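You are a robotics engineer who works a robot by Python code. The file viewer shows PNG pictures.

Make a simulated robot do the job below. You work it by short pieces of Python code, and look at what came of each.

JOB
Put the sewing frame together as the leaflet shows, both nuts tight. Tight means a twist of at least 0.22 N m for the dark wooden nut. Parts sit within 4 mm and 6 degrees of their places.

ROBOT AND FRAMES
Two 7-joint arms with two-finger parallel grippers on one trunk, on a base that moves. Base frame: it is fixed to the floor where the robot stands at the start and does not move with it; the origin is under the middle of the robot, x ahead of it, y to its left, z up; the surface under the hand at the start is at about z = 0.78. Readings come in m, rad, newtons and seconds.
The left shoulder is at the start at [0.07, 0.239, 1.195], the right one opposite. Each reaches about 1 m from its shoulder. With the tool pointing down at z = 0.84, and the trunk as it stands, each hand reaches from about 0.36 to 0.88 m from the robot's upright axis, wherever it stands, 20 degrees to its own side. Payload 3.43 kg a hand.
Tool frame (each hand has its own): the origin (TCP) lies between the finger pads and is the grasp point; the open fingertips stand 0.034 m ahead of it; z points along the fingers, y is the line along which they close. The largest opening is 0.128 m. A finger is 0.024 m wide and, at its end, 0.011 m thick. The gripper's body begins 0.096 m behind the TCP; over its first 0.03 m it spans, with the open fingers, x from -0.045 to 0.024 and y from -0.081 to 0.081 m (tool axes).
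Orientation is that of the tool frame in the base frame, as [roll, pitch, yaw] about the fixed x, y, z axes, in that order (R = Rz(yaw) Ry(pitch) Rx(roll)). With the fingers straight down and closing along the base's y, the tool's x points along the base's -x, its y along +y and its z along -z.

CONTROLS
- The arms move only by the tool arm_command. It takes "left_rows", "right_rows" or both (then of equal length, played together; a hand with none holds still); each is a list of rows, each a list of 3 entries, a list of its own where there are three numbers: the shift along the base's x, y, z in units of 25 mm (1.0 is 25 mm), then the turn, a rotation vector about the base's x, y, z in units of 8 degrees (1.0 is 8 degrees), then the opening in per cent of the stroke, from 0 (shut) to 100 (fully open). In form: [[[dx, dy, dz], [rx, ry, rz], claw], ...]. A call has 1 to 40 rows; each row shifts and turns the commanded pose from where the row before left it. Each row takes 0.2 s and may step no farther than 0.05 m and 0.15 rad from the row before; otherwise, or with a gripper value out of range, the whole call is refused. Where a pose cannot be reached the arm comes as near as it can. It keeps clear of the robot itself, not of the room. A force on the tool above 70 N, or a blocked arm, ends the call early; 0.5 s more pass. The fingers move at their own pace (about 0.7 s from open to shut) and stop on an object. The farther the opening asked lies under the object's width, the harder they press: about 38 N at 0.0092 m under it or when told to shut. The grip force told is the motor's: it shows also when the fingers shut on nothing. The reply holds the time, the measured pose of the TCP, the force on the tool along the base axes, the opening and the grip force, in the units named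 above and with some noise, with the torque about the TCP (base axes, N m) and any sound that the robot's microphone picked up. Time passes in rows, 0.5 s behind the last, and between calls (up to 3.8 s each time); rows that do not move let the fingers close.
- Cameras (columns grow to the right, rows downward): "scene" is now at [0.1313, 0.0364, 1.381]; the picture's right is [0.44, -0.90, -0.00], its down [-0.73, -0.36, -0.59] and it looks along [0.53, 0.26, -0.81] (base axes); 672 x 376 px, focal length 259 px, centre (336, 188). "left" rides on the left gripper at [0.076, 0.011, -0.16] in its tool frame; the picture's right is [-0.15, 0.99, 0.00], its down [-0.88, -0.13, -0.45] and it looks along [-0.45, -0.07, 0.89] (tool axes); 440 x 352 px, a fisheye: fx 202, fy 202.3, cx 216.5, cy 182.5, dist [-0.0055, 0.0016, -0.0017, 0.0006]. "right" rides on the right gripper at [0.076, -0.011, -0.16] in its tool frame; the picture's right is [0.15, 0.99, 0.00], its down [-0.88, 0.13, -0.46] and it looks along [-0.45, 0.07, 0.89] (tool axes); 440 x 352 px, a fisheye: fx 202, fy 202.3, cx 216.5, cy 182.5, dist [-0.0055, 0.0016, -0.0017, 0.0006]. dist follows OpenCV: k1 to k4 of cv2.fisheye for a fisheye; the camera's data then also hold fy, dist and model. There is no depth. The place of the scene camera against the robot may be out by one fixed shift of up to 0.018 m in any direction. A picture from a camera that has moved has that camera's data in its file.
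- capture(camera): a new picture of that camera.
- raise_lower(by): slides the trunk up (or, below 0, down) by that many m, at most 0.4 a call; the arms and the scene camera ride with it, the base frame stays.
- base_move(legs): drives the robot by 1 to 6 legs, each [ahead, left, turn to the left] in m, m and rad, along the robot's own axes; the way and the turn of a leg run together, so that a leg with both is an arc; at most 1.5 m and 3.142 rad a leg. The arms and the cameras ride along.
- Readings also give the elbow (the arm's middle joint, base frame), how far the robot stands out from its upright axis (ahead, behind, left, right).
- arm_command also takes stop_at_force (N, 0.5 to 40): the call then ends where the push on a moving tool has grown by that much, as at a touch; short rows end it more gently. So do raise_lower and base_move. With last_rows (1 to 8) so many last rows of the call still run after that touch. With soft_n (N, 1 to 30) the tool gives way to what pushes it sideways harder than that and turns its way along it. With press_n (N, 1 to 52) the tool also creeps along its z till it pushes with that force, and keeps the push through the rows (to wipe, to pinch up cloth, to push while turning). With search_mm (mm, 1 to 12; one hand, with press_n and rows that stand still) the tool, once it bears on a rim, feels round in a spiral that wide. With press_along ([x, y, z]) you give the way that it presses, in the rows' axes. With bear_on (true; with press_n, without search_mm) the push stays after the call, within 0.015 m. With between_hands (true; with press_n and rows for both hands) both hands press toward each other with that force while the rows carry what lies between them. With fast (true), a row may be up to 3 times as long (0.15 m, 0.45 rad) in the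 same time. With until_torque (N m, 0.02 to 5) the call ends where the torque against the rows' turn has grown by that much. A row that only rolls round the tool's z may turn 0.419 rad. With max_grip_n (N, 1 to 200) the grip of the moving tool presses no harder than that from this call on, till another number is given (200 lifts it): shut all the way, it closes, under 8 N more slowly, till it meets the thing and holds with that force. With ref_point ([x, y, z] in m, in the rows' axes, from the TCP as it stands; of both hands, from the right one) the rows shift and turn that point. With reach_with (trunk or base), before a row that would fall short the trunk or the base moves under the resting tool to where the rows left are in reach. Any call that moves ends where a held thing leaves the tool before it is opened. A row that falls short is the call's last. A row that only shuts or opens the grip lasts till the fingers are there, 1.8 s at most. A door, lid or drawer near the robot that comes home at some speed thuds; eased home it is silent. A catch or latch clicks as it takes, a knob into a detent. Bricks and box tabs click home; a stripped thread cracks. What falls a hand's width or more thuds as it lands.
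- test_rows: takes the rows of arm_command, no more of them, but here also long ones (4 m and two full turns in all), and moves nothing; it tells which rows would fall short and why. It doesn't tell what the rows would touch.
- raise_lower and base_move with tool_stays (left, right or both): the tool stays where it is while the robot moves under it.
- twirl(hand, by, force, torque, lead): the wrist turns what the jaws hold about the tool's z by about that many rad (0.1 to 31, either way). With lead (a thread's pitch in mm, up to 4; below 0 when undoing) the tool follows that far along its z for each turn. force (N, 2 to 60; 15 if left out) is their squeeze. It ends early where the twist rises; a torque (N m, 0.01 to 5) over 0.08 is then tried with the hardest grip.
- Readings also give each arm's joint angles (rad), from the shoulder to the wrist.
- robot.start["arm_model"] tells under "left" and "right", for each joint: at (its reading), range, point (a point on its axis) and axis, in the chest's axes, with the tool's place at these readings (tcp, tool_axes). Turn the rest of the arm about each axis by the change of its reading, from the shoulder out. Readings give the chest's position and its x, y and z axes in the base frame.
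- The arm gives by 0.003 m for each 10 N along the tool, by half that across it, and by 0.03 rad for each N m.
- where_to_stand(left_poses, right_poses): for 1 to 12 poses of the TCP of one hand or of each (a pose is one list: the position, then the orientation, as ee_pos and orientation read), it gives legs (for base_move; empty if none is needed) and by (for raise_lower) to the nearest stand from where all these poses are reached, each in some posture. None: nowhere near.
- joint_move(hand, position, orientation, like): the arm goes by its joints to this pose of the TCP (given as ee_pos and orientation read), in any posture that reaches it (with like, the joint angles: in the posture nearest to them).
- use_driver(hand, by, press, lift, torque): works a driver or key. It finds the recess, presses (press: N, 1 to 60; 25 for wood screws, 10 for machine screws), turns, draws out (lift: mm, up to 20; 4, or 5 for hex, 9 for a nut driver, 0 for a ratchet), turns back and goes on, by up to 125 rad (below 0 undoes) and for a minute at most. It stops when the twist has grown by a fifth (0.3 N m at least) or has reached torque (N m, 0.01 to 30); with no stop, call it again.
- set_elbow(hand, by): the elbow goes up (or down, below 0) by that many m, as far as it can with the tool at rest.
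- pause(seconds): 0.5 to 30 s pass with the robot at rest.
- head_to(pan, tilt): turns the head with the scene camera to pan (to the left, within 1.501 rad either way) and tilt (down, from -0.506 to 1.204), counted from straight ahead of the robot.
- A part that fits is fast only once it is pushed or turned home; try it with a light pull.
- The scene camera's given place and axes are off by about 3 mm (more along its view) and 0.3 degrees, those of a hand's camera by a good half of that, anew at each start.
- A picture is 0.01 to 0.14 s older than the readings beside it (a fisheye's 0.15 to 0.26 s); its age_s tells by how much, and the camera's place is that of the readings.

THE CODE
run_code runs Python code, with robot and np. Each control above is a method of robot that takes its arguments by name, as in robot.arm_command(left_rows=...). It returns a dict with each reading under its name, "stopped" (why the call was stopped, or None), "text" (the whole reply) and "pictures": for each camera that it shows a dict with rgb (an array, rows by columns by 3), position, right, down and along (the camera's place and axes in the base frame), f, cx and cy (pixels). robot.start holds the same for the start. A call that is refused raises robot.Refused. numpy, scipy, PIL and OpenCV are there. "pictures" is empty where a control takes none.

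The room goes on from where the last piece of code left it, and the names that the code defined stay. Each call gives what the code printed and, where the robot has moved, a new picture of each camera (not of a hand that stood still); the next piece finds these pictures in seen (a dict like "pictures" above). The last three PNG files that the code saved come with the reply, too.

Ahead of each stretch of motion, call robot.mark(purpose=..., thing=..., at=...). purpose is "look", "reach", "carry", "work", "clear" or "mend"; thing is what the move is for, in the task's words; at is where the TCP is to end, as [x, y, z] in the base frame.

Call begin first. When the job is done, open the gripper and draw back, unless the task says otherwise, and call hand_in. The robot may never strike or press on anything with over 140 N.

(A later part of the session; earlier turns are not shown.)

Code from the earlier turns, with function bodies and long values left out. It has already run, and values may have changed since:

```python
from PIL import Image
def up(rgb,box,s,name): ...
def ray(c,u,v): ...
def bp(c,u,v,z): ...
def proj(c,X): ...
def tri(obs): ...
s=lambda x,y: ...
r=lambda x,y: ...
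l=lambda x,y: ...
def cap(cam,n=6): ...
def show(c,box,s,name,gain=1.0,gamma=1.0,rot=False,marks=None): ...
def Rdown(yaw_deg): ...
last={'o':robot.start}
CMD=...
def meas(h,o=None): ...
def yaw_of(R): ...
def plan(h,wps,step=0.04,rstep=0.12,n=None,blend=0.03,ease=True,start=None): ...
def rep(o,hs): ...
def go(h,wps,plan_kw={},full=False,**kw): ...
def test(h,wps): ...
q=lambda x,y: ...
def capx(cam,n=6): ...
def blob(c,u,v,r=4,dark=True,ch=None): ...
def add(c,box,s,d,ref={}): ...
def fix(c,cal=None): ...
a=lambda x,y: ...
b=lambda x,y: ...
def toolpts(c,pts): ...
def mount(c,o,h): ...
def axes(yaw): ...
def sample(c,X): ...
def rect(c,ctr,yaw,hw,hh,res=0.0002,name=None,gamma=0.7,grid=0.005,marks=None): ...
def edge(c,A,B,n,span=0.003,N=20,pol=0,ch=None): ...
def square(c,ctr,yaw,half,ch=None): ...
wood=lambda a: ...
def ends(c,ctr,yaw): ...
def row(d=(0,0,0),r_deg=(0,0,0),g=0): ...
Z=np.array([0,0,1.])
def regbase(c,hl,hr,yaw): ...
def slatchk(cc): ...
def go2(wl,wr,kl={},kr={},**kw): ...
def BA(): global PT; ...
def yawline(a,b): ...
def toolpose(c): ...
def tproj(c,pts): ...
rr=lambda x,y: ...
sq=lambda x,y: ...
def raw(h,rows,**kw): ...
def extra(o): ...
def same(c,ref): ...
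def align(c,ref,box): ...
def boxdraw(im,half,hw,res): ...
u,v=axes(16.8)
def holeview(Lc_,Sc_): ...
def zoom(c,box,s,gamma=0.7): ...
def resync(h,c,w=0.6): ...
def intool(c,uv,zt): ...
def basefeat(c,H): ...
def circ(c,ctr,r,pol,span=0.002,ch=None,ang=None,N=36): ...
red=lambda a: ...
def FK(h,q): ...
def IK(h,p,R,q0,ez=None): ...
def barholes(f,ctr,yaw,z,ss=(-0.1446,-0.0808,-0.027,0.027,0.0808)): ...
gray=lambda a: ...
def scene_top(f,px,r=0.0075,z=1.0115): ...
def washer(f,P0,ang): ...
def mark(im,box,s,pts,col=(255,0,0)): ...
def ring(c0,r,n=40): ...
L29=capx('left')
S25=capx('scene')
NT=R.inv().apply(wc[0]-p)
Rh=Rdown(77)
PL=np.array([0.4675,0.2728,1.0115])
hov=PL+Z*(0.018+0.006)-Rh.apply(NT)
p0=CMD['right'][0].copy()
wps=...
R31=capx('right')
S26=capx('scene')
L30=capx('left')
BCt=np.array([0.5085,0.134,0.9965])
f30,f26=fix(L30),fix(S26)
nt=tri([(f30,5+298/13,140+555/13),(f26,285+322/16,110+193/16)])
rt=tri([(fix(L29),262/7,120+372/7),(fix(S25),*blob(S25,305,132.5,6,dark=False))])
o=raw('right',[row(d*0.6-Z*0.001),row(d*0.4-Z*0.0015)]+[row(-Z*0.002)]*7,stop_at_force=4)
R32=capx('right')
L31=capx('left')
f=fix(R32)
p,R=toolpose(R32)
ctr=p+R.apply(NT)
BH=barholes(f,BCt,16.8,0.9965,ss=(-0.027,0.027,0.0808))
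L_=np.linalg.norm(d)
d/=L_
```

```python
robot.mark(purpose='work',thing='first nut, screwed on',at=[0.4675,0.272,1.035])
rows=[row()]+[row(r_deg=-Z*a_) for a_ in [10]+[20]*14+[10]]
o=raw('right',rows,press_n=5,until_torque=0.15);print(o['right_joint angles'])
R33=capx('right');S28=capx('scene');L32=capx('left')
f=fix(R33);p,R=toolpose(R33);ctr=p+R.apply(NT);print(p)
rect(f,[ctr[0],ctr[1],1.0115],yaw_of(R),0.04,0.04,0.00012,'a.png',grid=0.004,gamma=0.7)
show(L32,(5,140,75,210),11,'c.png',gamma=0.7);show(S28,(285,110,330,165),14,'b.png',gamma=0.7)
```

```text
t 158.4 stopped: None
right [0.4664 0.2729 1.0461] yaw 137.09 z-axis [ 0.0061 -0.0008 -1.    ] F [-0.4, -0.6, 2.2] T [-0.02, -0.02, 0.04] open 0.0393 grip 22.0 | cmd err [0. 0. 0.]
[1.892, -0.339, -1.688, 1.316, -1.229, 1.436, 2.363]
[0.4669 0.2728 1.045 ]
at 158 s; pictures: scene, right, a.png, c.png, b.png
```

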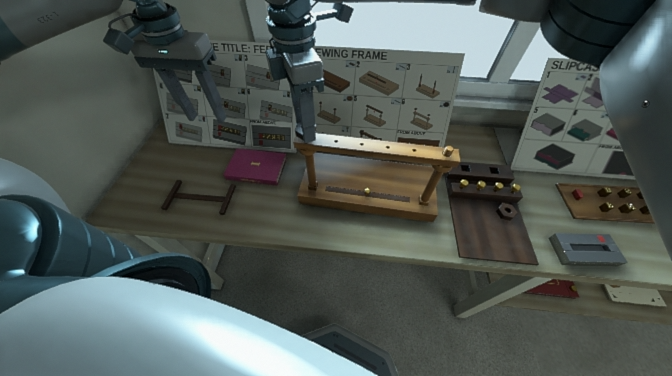

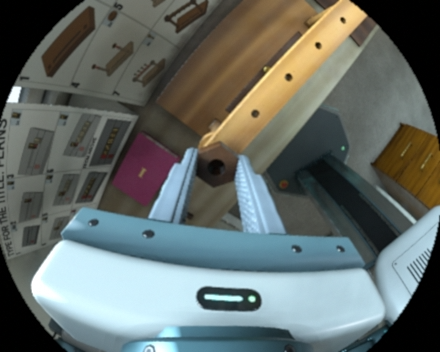

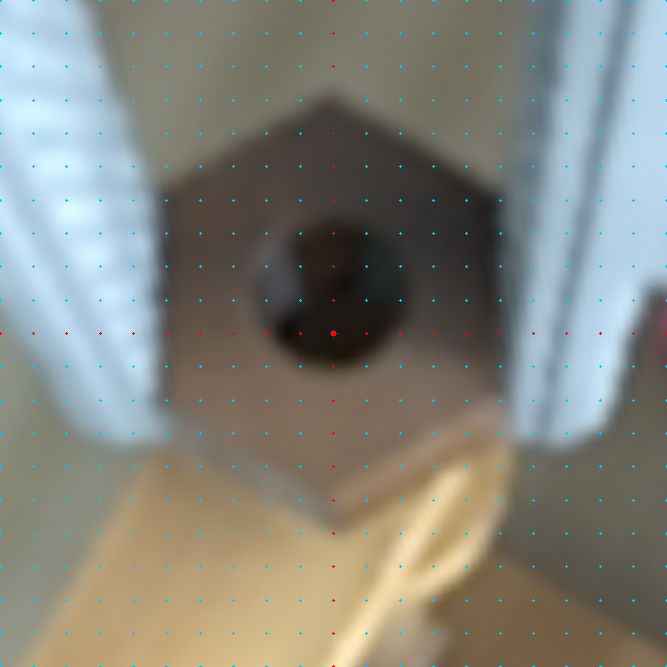

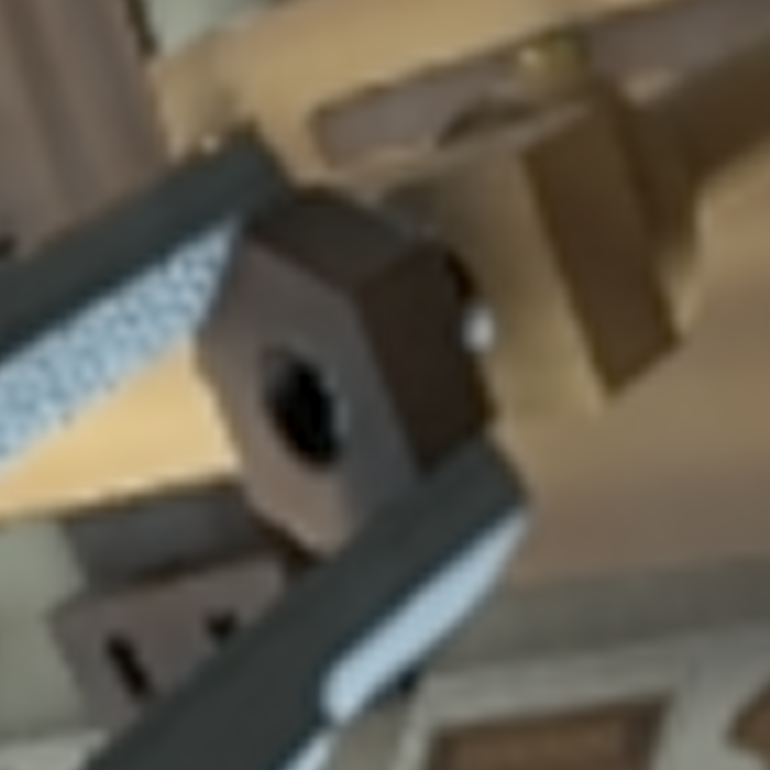

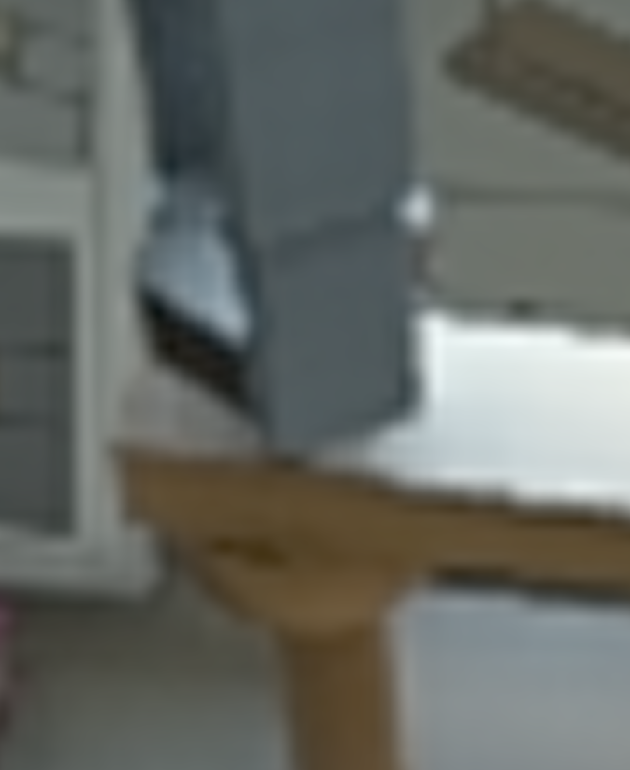

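```python
o=robot.twirl(hand='right',by=22,force=20,torque=0.33,lead=4);last['o']=o;CMD['right'][:2]=meas('right');rep(o,['right']);print(o['text'])
R34=capx('right');S29=capx('scene');L33=capx('left')
f=fix(R34);p,R=toolpose(R34);ctr=p+R.apply(NT);print(p)
rect(f,[ctr[0],ctr[1],1.0125],yaw_of(R),0.04,0.04,0.00012,'a.png',grid=0.004,gamma=0.7)
show(L33,(5,140,75,210),11,'c.png',gamma=0.7);show(S29,(280,100,480,225),6,'b.png',gamma=0.7)
```

```text
t 218.7 stopped: None
right [0.4658 0.2714 1.0359] yaw 117.03 z-axis [ 0.0067  0.0079 -0.9999] F [-0.7, -0.4, 0.9] T [0.02, 0.0, 0.04] open 0.0603 grip 0.0 | cmd err [0. 0. 0.]
time_s: 218.7
left_ee_pos: [0.4217, 0.5053, 1.0312]
left_orientation: [-3.136, 0.004, -2.8]
left_force: [0.1, -0.3, -0.1]
left_mean force: [-0.14, -0.03, 0.01]
left_torque: [-0.03, 0.01, 0.03]
left_opening: 0.0579
left_grasp_force: 0.1
left_joint angles: [1.614, 1.511, -1.398, 2.11, -1.459, 1.747, -2.192]
left_elbow: [0.1289, 0.6666, 1.2043]
right_ee_pos: [0.4658, 0.2714, 1.0359]
right_orientation: [-3.132, 0.004, -1.099]
right_force: [-0.7, -0.4, 0.9]
right_mean force: [-0.05, 0.08, 0.06]
right_torque: [0.02, 0.0, 0.04]
right_opening: 0.0603
right_grasp_force: 0.0
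right_joint angles: [1.934, -0.34, -1.758, 1.337, -1.169, 1.354, 2.702]
right_elbow: [0.4402, -0.0642, 1.3322]
trunk travel left (down, up): [-0.678, 0.262]
robot x, y, heading: [-0.0004, 0.0011, 0.001]
stands out: [0.537, 0.299, 0.742, 0.312]
chest position: [0.0038, 0.0037, 1.1966]
chest axes: [[1.0, 0.0, -0.0032], [0.0, 1.0, -0.0031], [0.0032, 0.0031, 1.0]]
head pan, tilt: [0.459, 0.937]
fingers rolled: 16.057
strokes: 6
[0.4669 0.2723 1.0353]
at 219 s; pictures: scene, right, a.png, c.png, b.png
```

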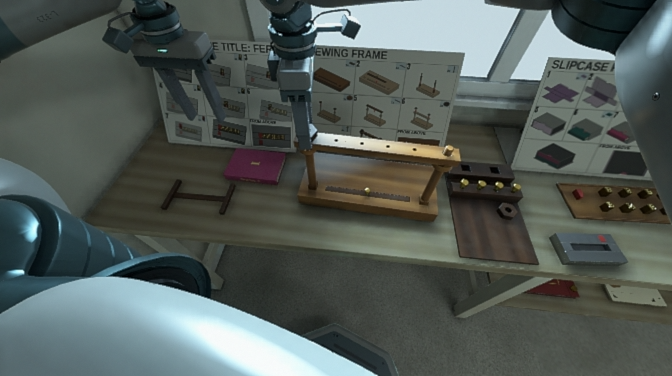

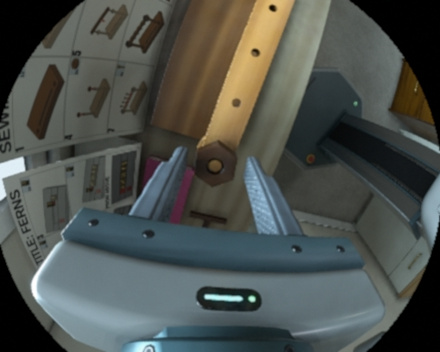

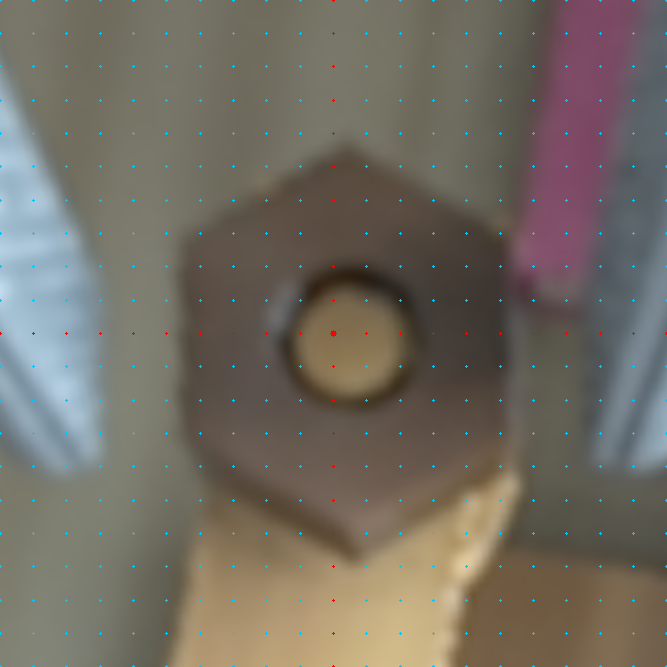

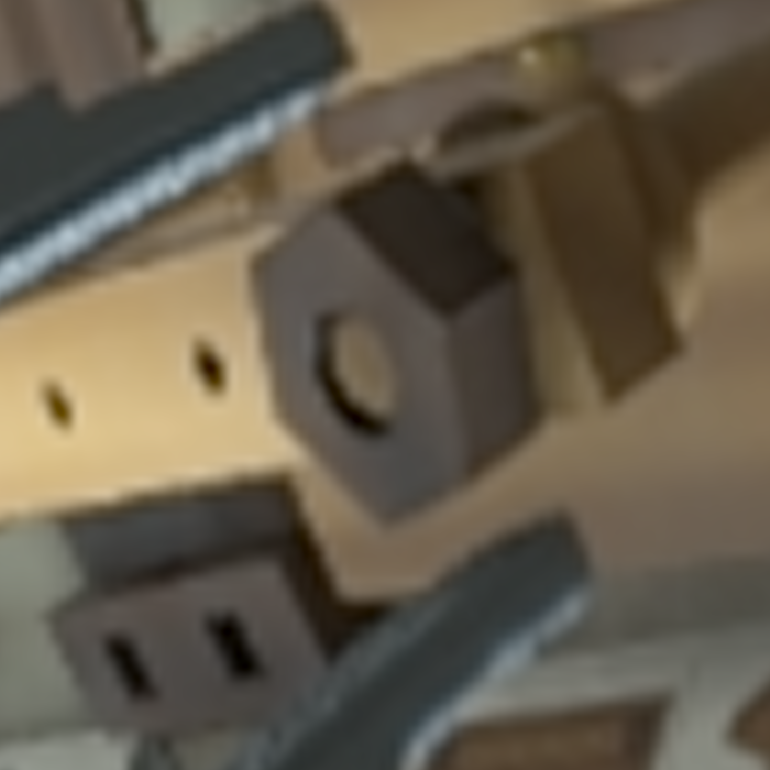

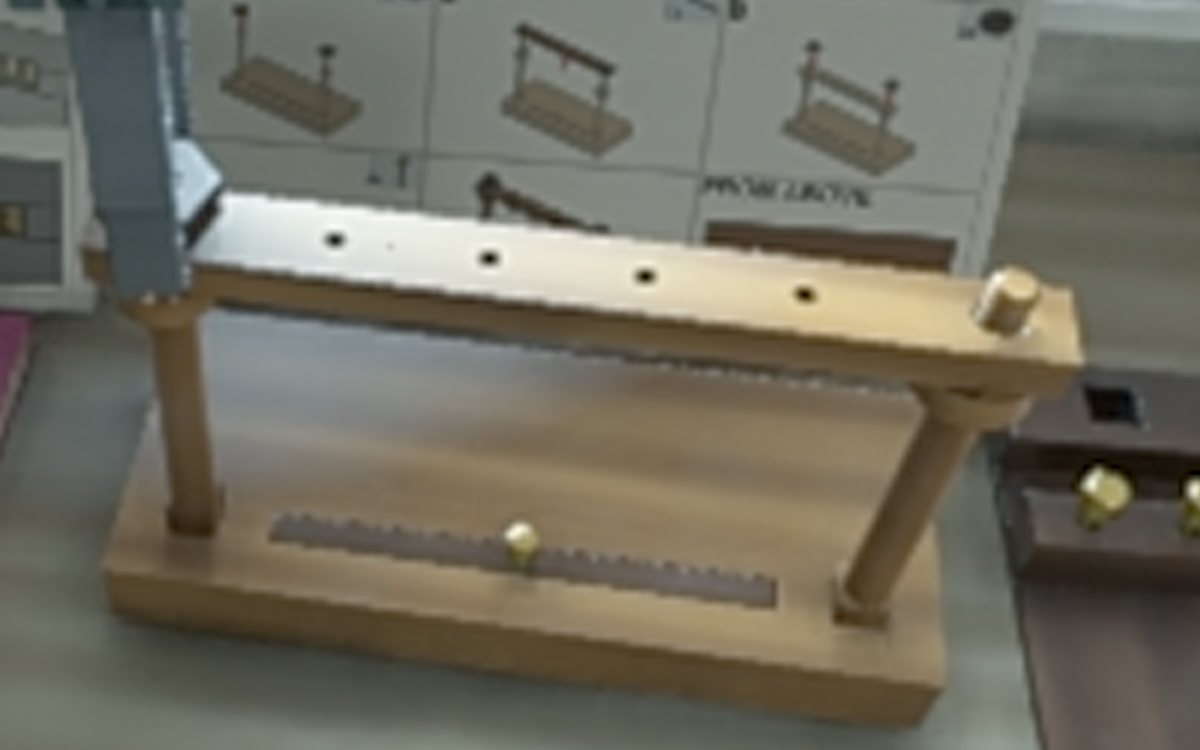

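```python
o=robot.twirl(hand='right',by=6,force=20,torque=0.33,lead=4);last['o']=o;CMD['right'][:2]=meas('right');rep(o,['right']);extra(o);print(o['right_joint angles'])
R35=capx('right');S30=capx('scene');L34=capx('left')
f=fix(R35);p,R=toolpose(R35);ctr=p+R.apply(NT);print(p)
rect(f,[ctr[0],ctr[1],1.0125],yaw_of(R),0.04,0.04,0.00012,'a.png',grid=0.004,gamma=0.7)
show(L34,(5,140,75,210),11,'c.png',gamma=0.7);show(S30,(280,100,480,225),6,'b.png',gamma=0.7)
```

```text
t 251.6 stopped: the twist at the wrist rose to the torque asked for
right [0.4672 0.2722 1.0326] yaw -58.70 z-axis [-0.0005 -0.0003 -1.    ] F [0.1, 0.1, -0.2] T [-0.02, 0.0, 0.0] open 0.0593 grip 0.0 | cmd err [0. 0. 0.]
  >> fingers rolled: 3.91
  >> strokes: 4
  >> stopped: the twist at the wrist rose to the torque asked for
[1.742, -0.33, -1.552, 1.321, -1.408, 1.573, -0.464]
[0.4677 0.2707 1.0326]
at 252 s; pictures: scene, right, a.png, c.png, b.png
```

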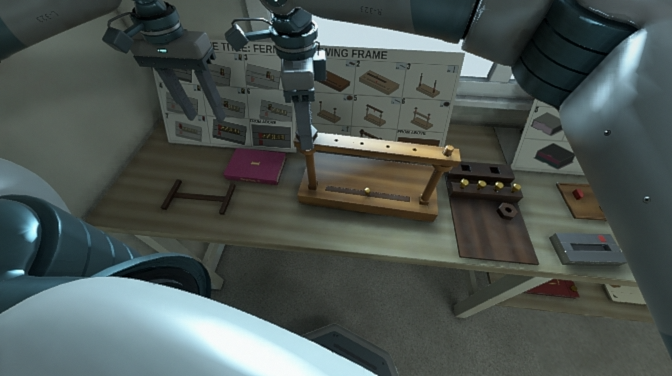

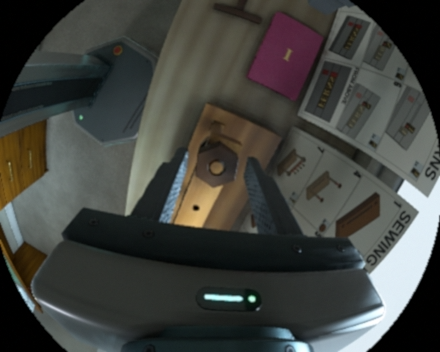

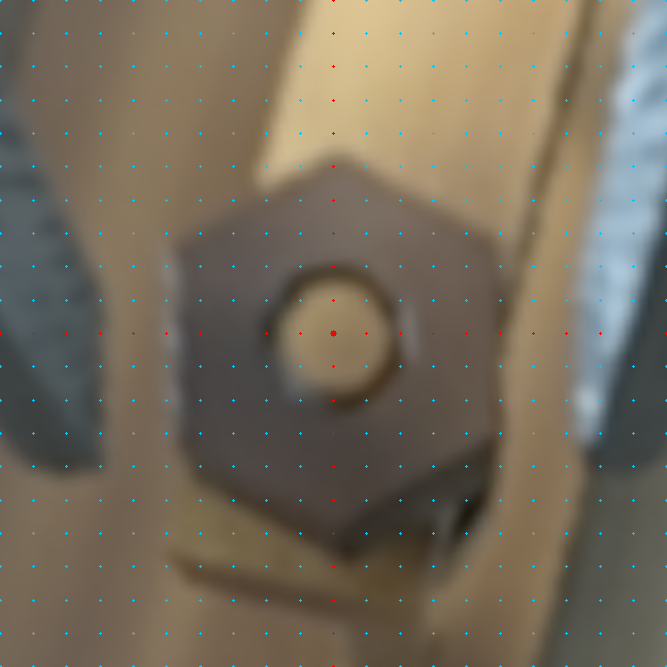

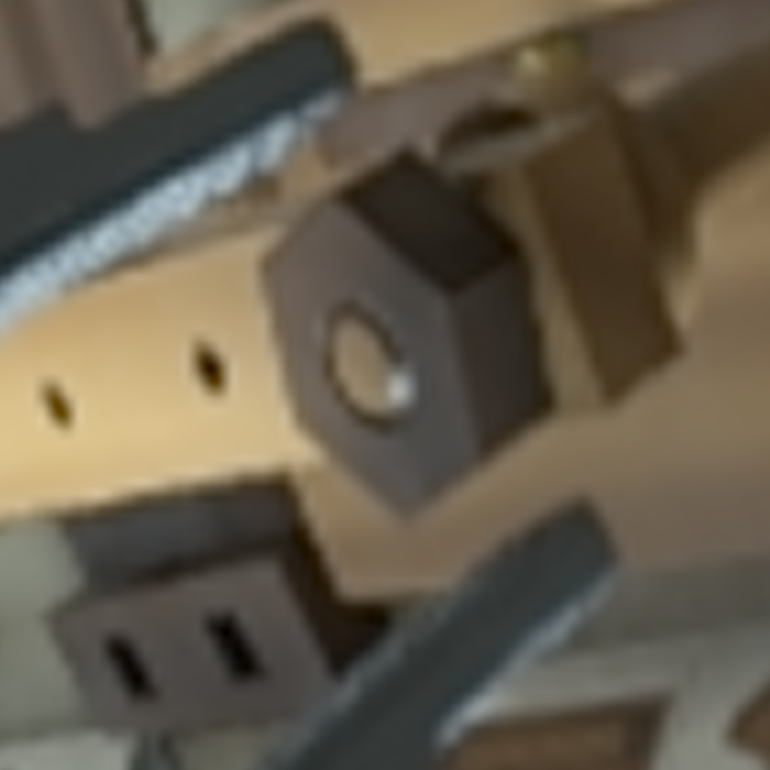

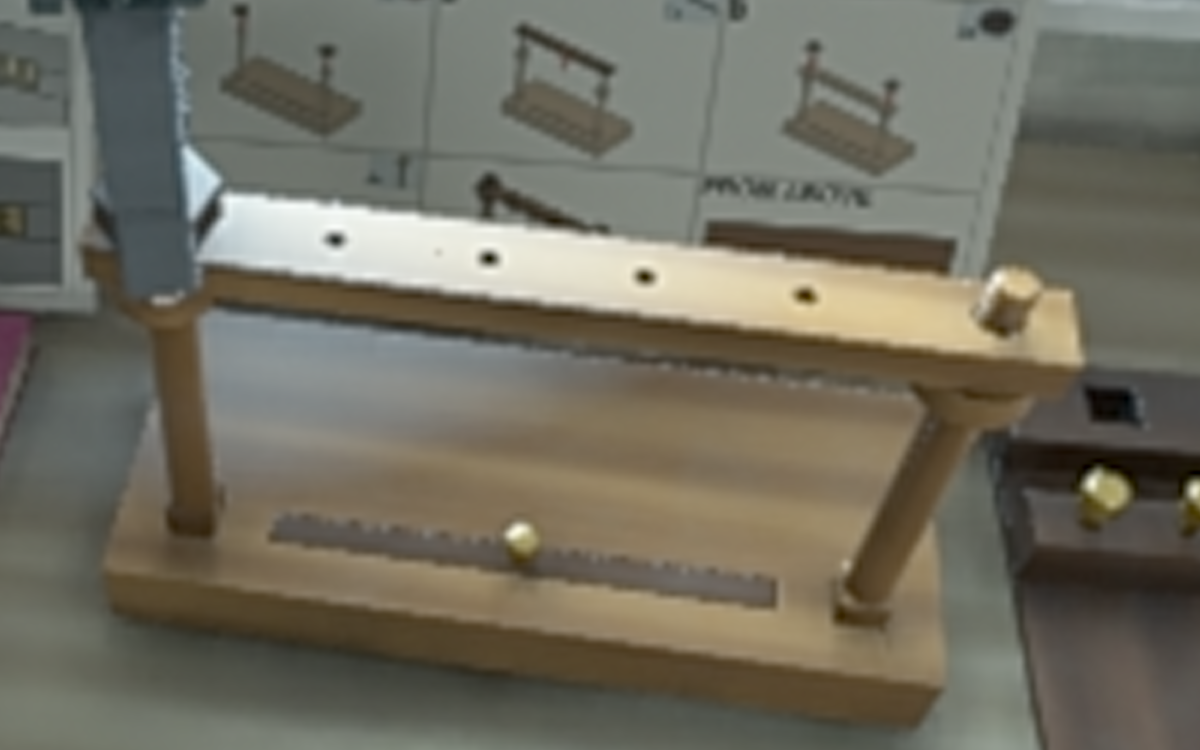

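```python
CMD['right'][0]=np.array([0.4674,0.2716,1.0326]);CMD['right'][1]=Rdown(-58.7);CMD['right'][2]=46
p0=CMD['right'][0].copy();N2=PT['n2']+[0,0.002,0];hov=np.array([N2[0],N2[1],0.862])
robot.mark(purpose='reach',thing='second nut',at=hov.tolist())
o=go('right',[(p0+Z*0.052,None,None),([0.575,-0.07,1.085],Rdown(25),48),([N2[0],N2[1]+0.008,0.99],Rdown(37),None),(hov,None,None)],plan_kw=dict(step=0.04,blend=0.025))
R36=capx('right');f=fix(R36);ni=circ(f,N2,0.008,1,ch=red);p,R=toolpose(R36);print(ni,p,ni[0]-p)
rect(f,ni[0],yaw_of(R),0.045,0.045,0.0001,'a.png',grid=0.01,gamma=0.6)
S31=capx('scene');show(S31,(280,100,480,225),6,'b.png',gamma=0.7)
```

```text
t 256.9 stopped: None
right [ 0.6336 -0.2106  0.8616] yaw 37.05 z-axis [-0.006   0.0013 -1.    ] F [-0.1, 0.0, -0.3] T [-0.01, -0.01, 0.02] open 0.0603 grip 0.0 | cmd err [ 0.0004 -0.0001 -0.0004]
(array([ 0.6329, -0.2112,  0.8045]), np.float64(0.008160238601632895), 0.00014373759655893155) [ 0.6331 -0.2115  0.8621] [-0.0002  0.0003 -0.0576]
at 257 s; pictures: scene, right, a.png, b.png
```

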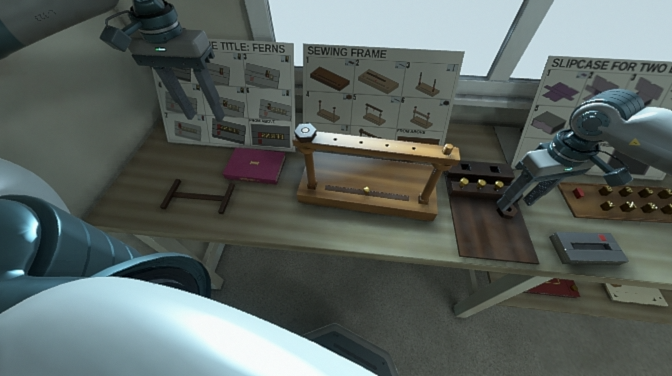

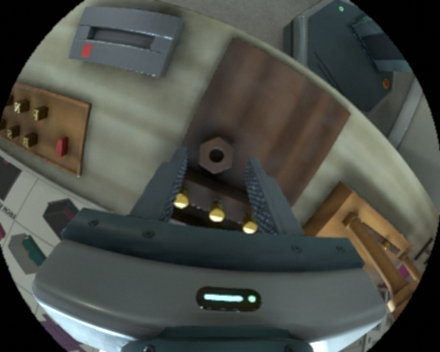

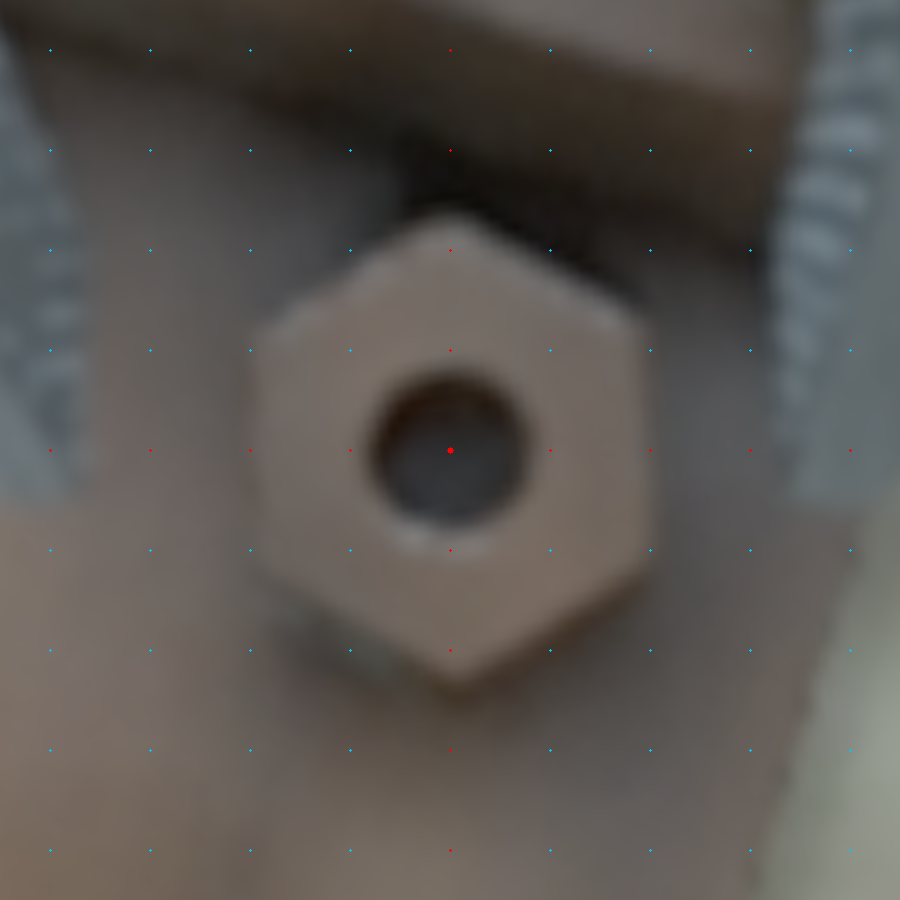

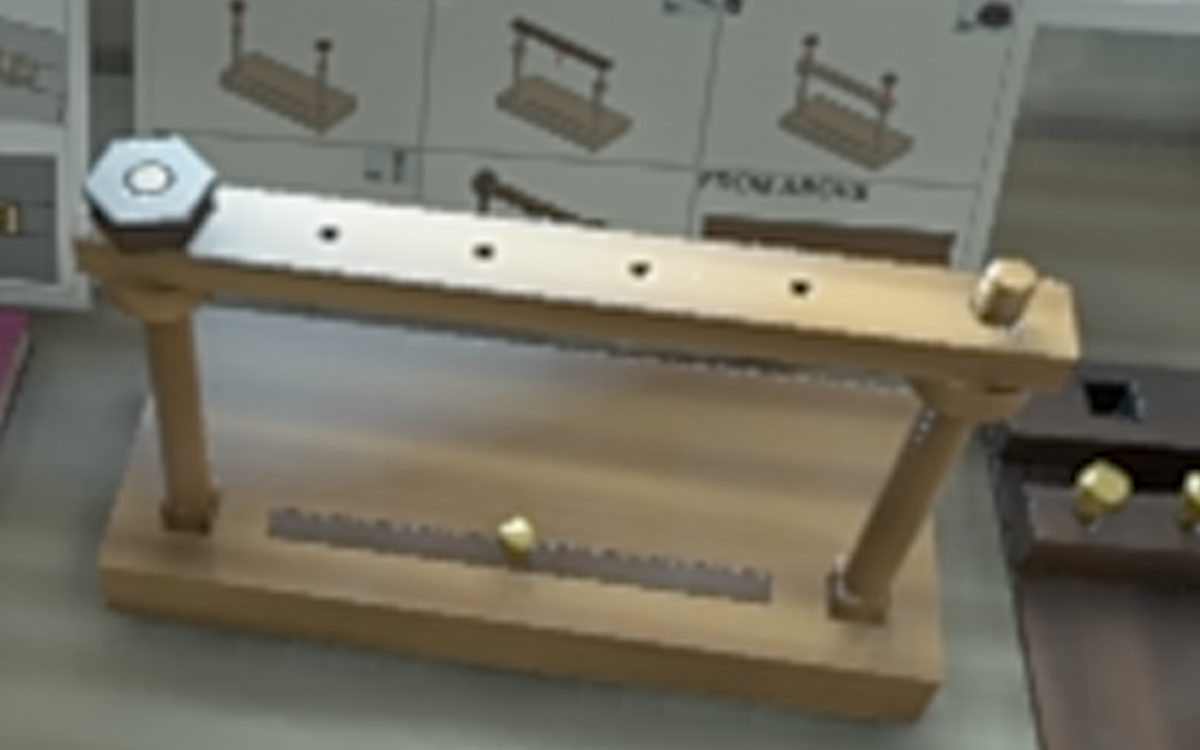

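```python
resync('right',R36)
tg=CMD['right'][0]+(ni[0]-p)*[1,1,0]+u*0.0003;tg[2]=0.826
robot.mark(purpose='reach',thing='second nut',at=tg.tolist())
o=go('right',[(tg+Z*0.018,None,None),(tg,None,None)],plan_kw=dict(step=0.013,blend=0.006),stop_at_force=6)
R37=capx('right');f=fix(R37);w2_=circ(f,ni[0],0.008,1,ch=red);p,R=toolpose(R37);print(w2_,p,w2_[0]-p)
assert not o['stopped'] and np.linalg.norm((w2_[0]-p)[:2])<0.003 and w2_[2]<0.0005
o=raw('right',[row(g=0)],max_grip_n=25)
assert abs(o['right_opening']-0.0393)<0.0015
R38=capx('right');f=fix(R38);p,R=toolpose(R38);wc=circ(f,p+R.apply([0,0,0.0235]),0.008,1,ch=red);NT=R.inv().apply(wc[0]-p);print(wc,'nut in tool',NT)
Rh=Rdown(60);PR=np.array([0.5500,-0.0048,1.0115]);hov=PR+Z*(0.016+0.006)-Rh.apply(NT);print(hov)
p0=CMD['right'][0].copy()
wps=[(p0+Z*0.10,None,None),([0.61,-0.155,1.04],Rdown(45),None),([0.59,-0.10,1.082],Rdown(52),None),([hov[0]+0.003,hov[1]-0.008,1.082],Rh,None),(hov,None,None)]
robot.mark(purpose='carry',thing='second nut to the right post',at=hov.tolist())
o=go('right',wps,plan_kw=dict(step=0.04,blend=0.02));print(o['right_joint angles'])
R39=capx('right');S32=capx('scene')
f=fix(R39);p,R=toolpose(R39);ctr=p+R.apply(NT)
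rect(f,[ctr[0],ctr[1],1.0115],60,0.04,0.04,0.0001,'a.png',grid=0.004,gamma=0.7)
show(S32,(420,115,480,185),12,'b.png',gamma=0.7)
```

```text
t 258.8 stopped: None
right [ 0.6338 -0.2096  0.8265] yaw 37.05 z-axis [-0.006   0.0013 -1.    ] F [1.4, 0.1, -0.2] T [0.01, -0.01, -0.02] open 0.0603 grip 0.0 | cmd err [0.0004 0.0009 0.0005]
(array([ 0.6335, -0.212 ,  0.8045]), np.float64(0.008144769554744429), 7.778693896784088e-05) [ 0.634  -0.2111  0.826 ] [-0.0005 -0.0009 -0.0215]
t 260.4 stopped: None
right [ 0.6335 -0.2099  0.826 ] yaw 37.05 z-axis [-0.0048 -0.0003 -1.    ] F [0.5, -0.6, 0.8] T [-0.01, 0.0, -0.01] open 0.0393 grip 22.4 | cmd err [0.0001 0.0006 0.    ]
(array([ 0.6335, -0.2111,  0.8019]), np.float64(0.00836734430051003), 0.00011851897319269805) nut in tool [-0.0005  0.0001  0.0235]
[ 0.5498 -0.0053  1.057 ]
t 263.6 stopped: None
right [ 0.5507 -0.0057  1.0581] yaw 59.79 z-axis [-0.0067  0.0016 -1.    ] F [0.5, 0.6, 0.0] T [-0.02, -0.02, 0.02] open 0.0393 grip 22.7 | cmd err [ 0.0009 -0.0004  0.0011]
[1.681, 0.305, -1.449, 1.77, -1.433, 1.696, -2.707]
at 264 s; pictures: scene, right, a.png, b.png
```

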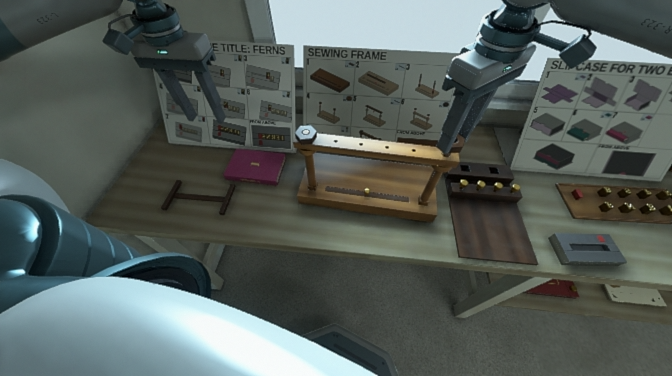

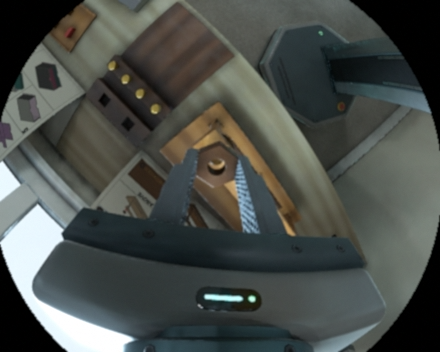

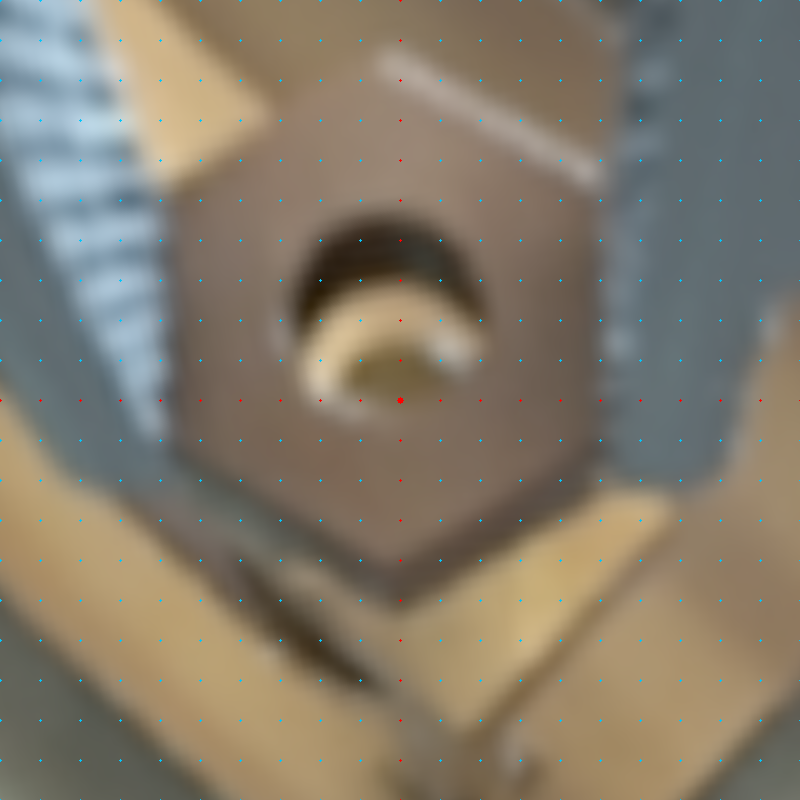

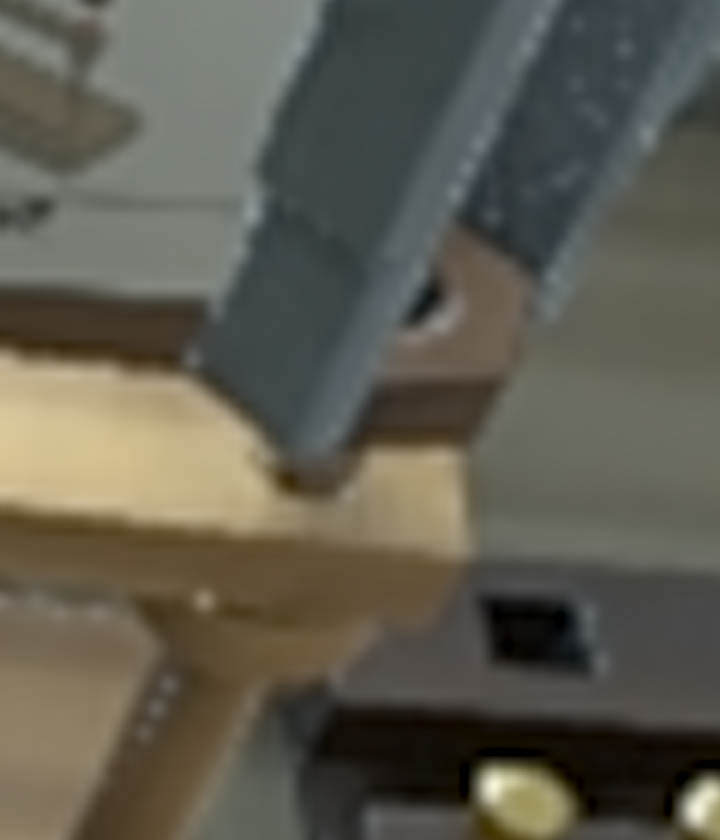

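```python
robot.mark(purpose='carry',thing='second nut onto the right rod',at=[0.550,-0.005,1.05])
o=raw('right',[row(-Z*0.002)]*8,stop_at_force=4)
R40=capx('right');f=fix(R40);p,R=toolpose(R40);ctr=p+R.apply(NT);z0=(p[2]+o['right_ee_pos'][2])/2;print(p)
a1=rect(f,[ctr[0],ctr[1],1.0115],60,0.04,0.04,0.00012,grid=0.004,gamma=0.7)
assert o['stopped'] and 1.046<z0<1.053
robot.mark(purpose='work',thing='second nut, screwed on',at=[0.550,-0.005,1.034])
rows=[row()]+[row(r_deg=-Z*a_) for a_ in [10]+[20]*14+[10]]
o=raw('right',rows,press_n=5,until_torque=0.15);print(o['right_joint angles'])
R41=capx('right');f=fix(R41);p,R=toolpose(R41);ctr=p+R.apply(NT);print(p,'sank',z0-(p[2]+o['right_ee_pos'][2])/2)
a2=rect(f,[ctr[0],ctr[1],1.0115],yaw_of(R),0.04,0.04,0.00012,grid=0.004,gamma=0.7);Image.fromarray(np.hstack([a1,a2])).save('a.png')
S33=capx('scene');show(S33,(420,115,480,185),12,'b.png',gamma=0.7)
```

```text
t 265.4 stopped: stopped in row 6 (right hand): the force on the tool changed by as much as was asked; the commanded pose now lies on the row's line, as far along as the tool got
right [ 0.5501 -0.0043  1.0514] yaw 59.97 z-axis [-0.0027  0.0004 -1.    ] F [0.3, -0.4, -0.2] T [-0.08, -0.02, 0.03] open 0.0393 grip 22.3 | cmd err [0. 0. 0.]
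[ 0.5515 -0.0059  1.0494]
t 270.0 stopped: None
right [ 0.5495 -0.0044  1.0462] yaw 120.24 z-axis [ 0.002  -0.0046 -1.    ] F [0.9, -1.0, 5.0] T [0.03, -0.01, 0.02] open 0.0391 grip 22.3 | cmd err [0. 0. 0.]
[1.843, 0.302, -1.693, 1.778, -1.326, 1.484, 2.496]
[ 0.5512 -0.006   1.0464] sank 0.004147095990758132
at 270 s; pictures: scene, right, a.png, b.png
```

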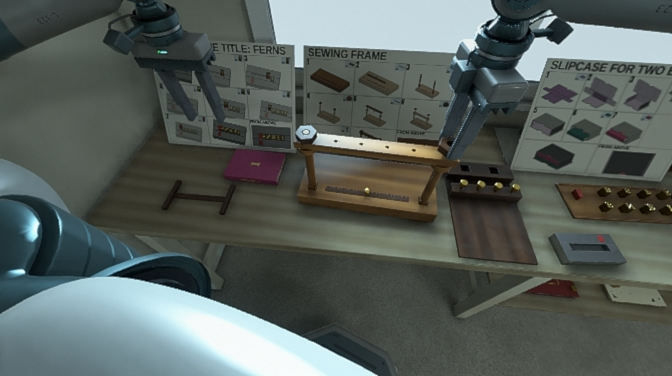

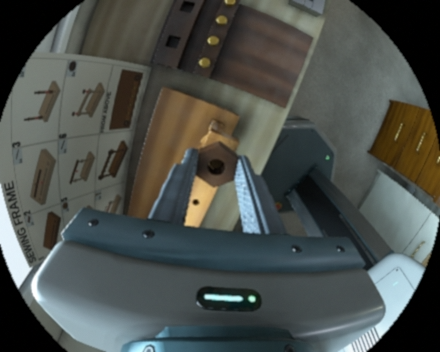

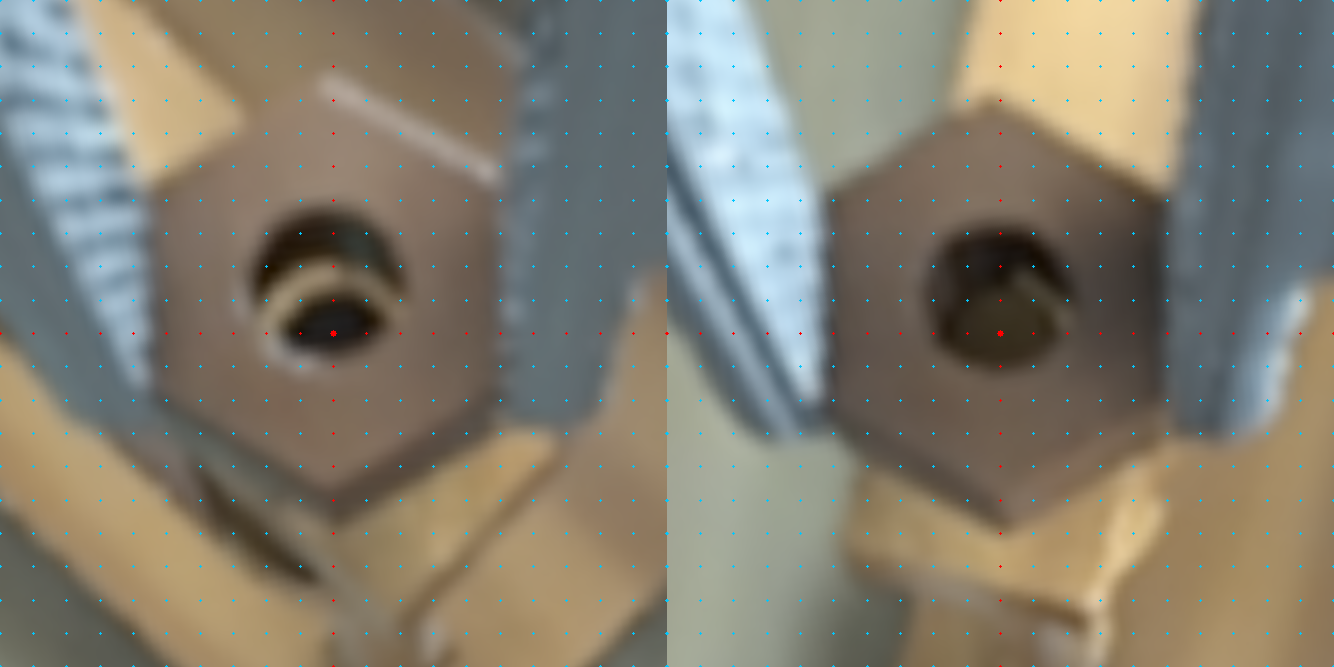

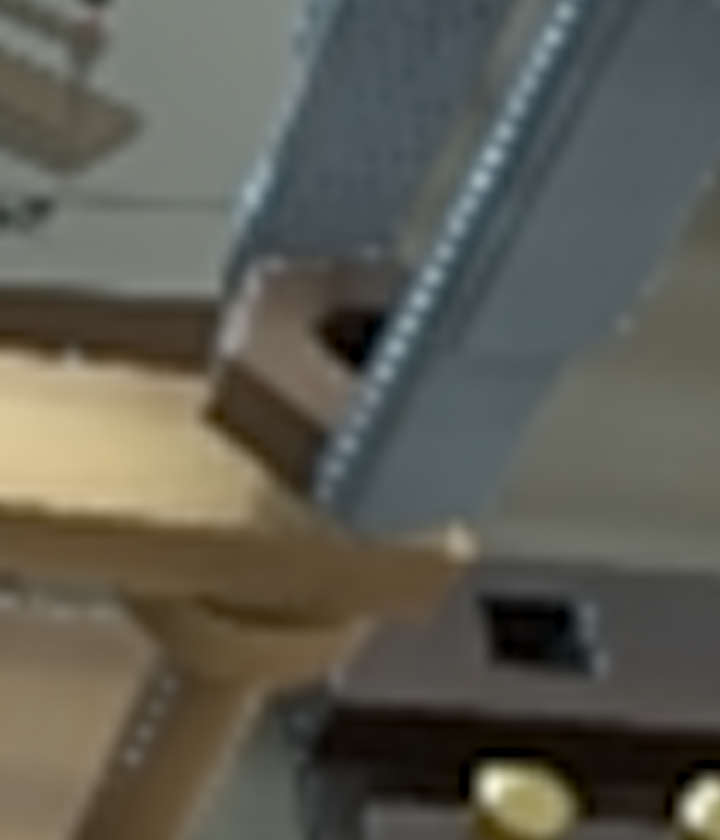

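```python
for k in range(3):
    up_=0.0018 if k==0 else 0.0
    rows=[row(g=44)]+[row(Z*up_/14,Z*a_,g=44) for a_ in [12]+[23]*12+[12]]+[row(g=44),row(g=0)]
    o=raw('right',rows)
    if o['stopped'] or abs(o['right_opening']-0.0393)>0.0015: print('check');break
    rows=[row(-Z*0.004*a_/360,-Z*a_) for a_ in [12]+[23]*12+[12]]
    o=raw('right',rows,until_torque=0.12)
    if o['stopped']: break
print(o['right_joint angles'])
R42=capx('right');f=fix(R42);p,R=toolpose(R42);ctr=p+R.apply(NT);print(p,'sank',z0-(p[2]+o['right_ee_pos'][2])/2)
rect(f,[ctr[0],ctr[1],1.0115],yaw_of(R),0.04,0.04,0.00012,'a.png',grid=0.004,gamma=0.7)
S34=capx('scene');show(S34,(420,115,480,185),12,'b.png',gamma=0.7)
```

```text
t 274.8 stopped: None
right [ 0.5518 -0.0034  1.0466] yaw 60.25 z-axis [-0.0107  0.0027 -0.9999] F [0.0, -0.9, -0.2] T [0.03, -0.02, 0.04] open 0.0391 grip 22.3 | cmd err [ 0.0023  0.001  -0.0014]
t 278.2 stopped: None
right [ 0.5508 -0.0065  1.0437] yaw 120.18 z-axis [ 0.0001 -0.0034 -1.    ] F [0.2, 0.0, -0.1] T [0.0, -0.11, 0.02] open 0.039 grip 21.9 | cmd err [ 0.0013 -0.0021 -0.001 ]
t 283.1 stopped: None
right [ 0.5494 -0.0053  1.0435] yaw 60.02 z-axis [-0.0009  0.0017 -1.    ] F [-0.1, 0.9, -0.1] T [0.0, -0.03, -0.01] open 0.0389 grip 21.7 | cmd err [-0.0001 -0.0009 -0.0012]
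t 286.5 stopped: None
right [ 0.5506 -0.0056  1.0388] yaw 120.30 z-axis [-0.0009 -0.0075 -1.    ] F [1.3, -0.2, 0.1] T [-0.06, -0.19, 0.06] open 0.039 grip 21.7 | cmd err [ 0.0011 -0.0012 -0.0025]
t 291.6 stopped: None
right [ 0.5502 -0.0056  1.0389] yaw 60.02 z-axis [-0.0081  0.0012 -1.    ] F [-0.9, -0.1, 0.7] T [0.01, 0.0, 0.03] open 0.0393 grip 22.1 | cmd err [ 0.0007 -0.0012 -0.0024]
t 295.0 stopped: None
right [ 0.5491 -0.0051  1.0371] yaw 119.95 z-axis [ 0.003  -0.0064 -1.    ] F [0.5, -1.1, 2.7] T [-0.04, -0.12, 0.03] open 0.0388 grip 21.8 | cmd err [-0.0004 -0.0007 -0.0009]
[1.806, 0.304, -1.672, 1.789, -1.363, 1.499, 2.515]
[ 0.5509 -0.0043  1.0359] sank 0.013943185365993038
at 295 s; pictures: scene, right, a.png, b.png
```

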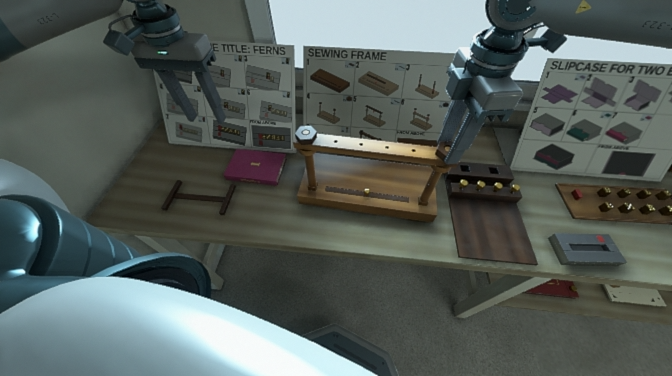

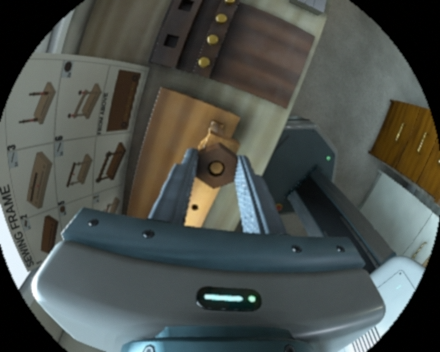

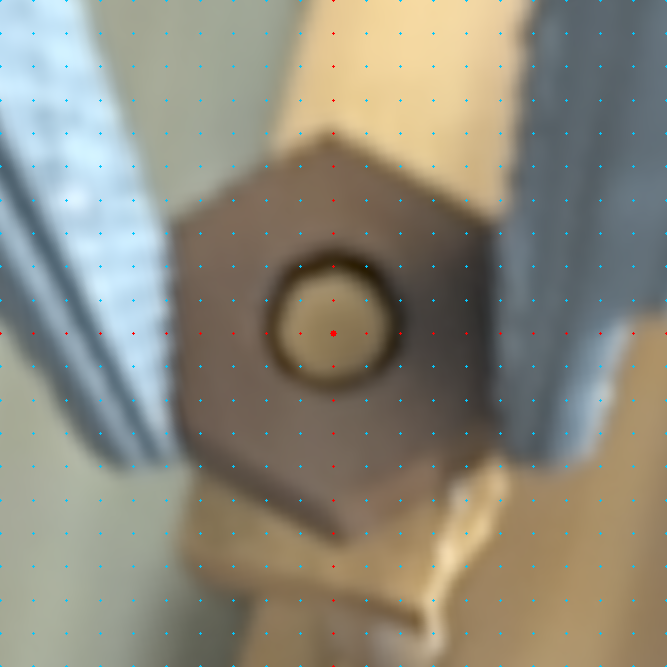

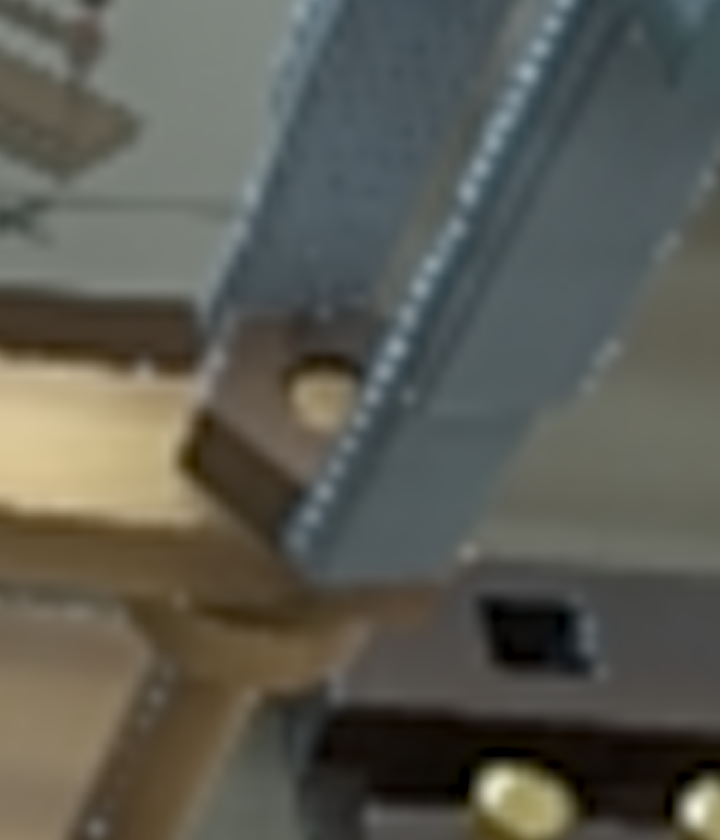

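```python
o=robot.twirl(hand='right',by=6,force=20,torque=0.33,lead=4);last['o']=o;CMD['right'][:2]=meas('right');rep(o,['right']);extra(o);print(o['right_joint angles'])
R43=capx('right');S35=capx('scene');L35=capx('left')
f=fix(R43);p,R=toolpose(R43);ctr=p+R.apply(NT);print(p)
rect(f,[ctr[0],ctr[1],1.0115],yaw_of(R),0.04,0.04,0.00012,'a.png',grid=0.004,gamma=0.7)
show(L35,(5,140,75,210),11,'c.png',gamma=0.7);show(S35,(280,100,540,225),5,'b.png',gamma=0.7)
```

```text
t 326.9 stopped: the twist at the wrist rose to the torque asked for
right [ 0.5497 -0.0042  1.0344] yaw -73.43 z-axis [-0.0065  0.0022 -1.    ] F [-0.7, -0.5, 0.4] T [0.03, 0.0, 0.01] open 0.0591 grip 0.2 | cmd err [0. 0. 0.]
  >> fingers rolled: 4.154
  >> strokes: 4
  >> stopped: the twist at the wrist rose to the torque asked for
[1.618, 0.304, -1.435, 1.787, -1.491, 1.705, -0.368]
[ 0.5514 -0.0049  1.0334]
at 327 s; pictures: scene, right, a.png, c.png, b.png
```

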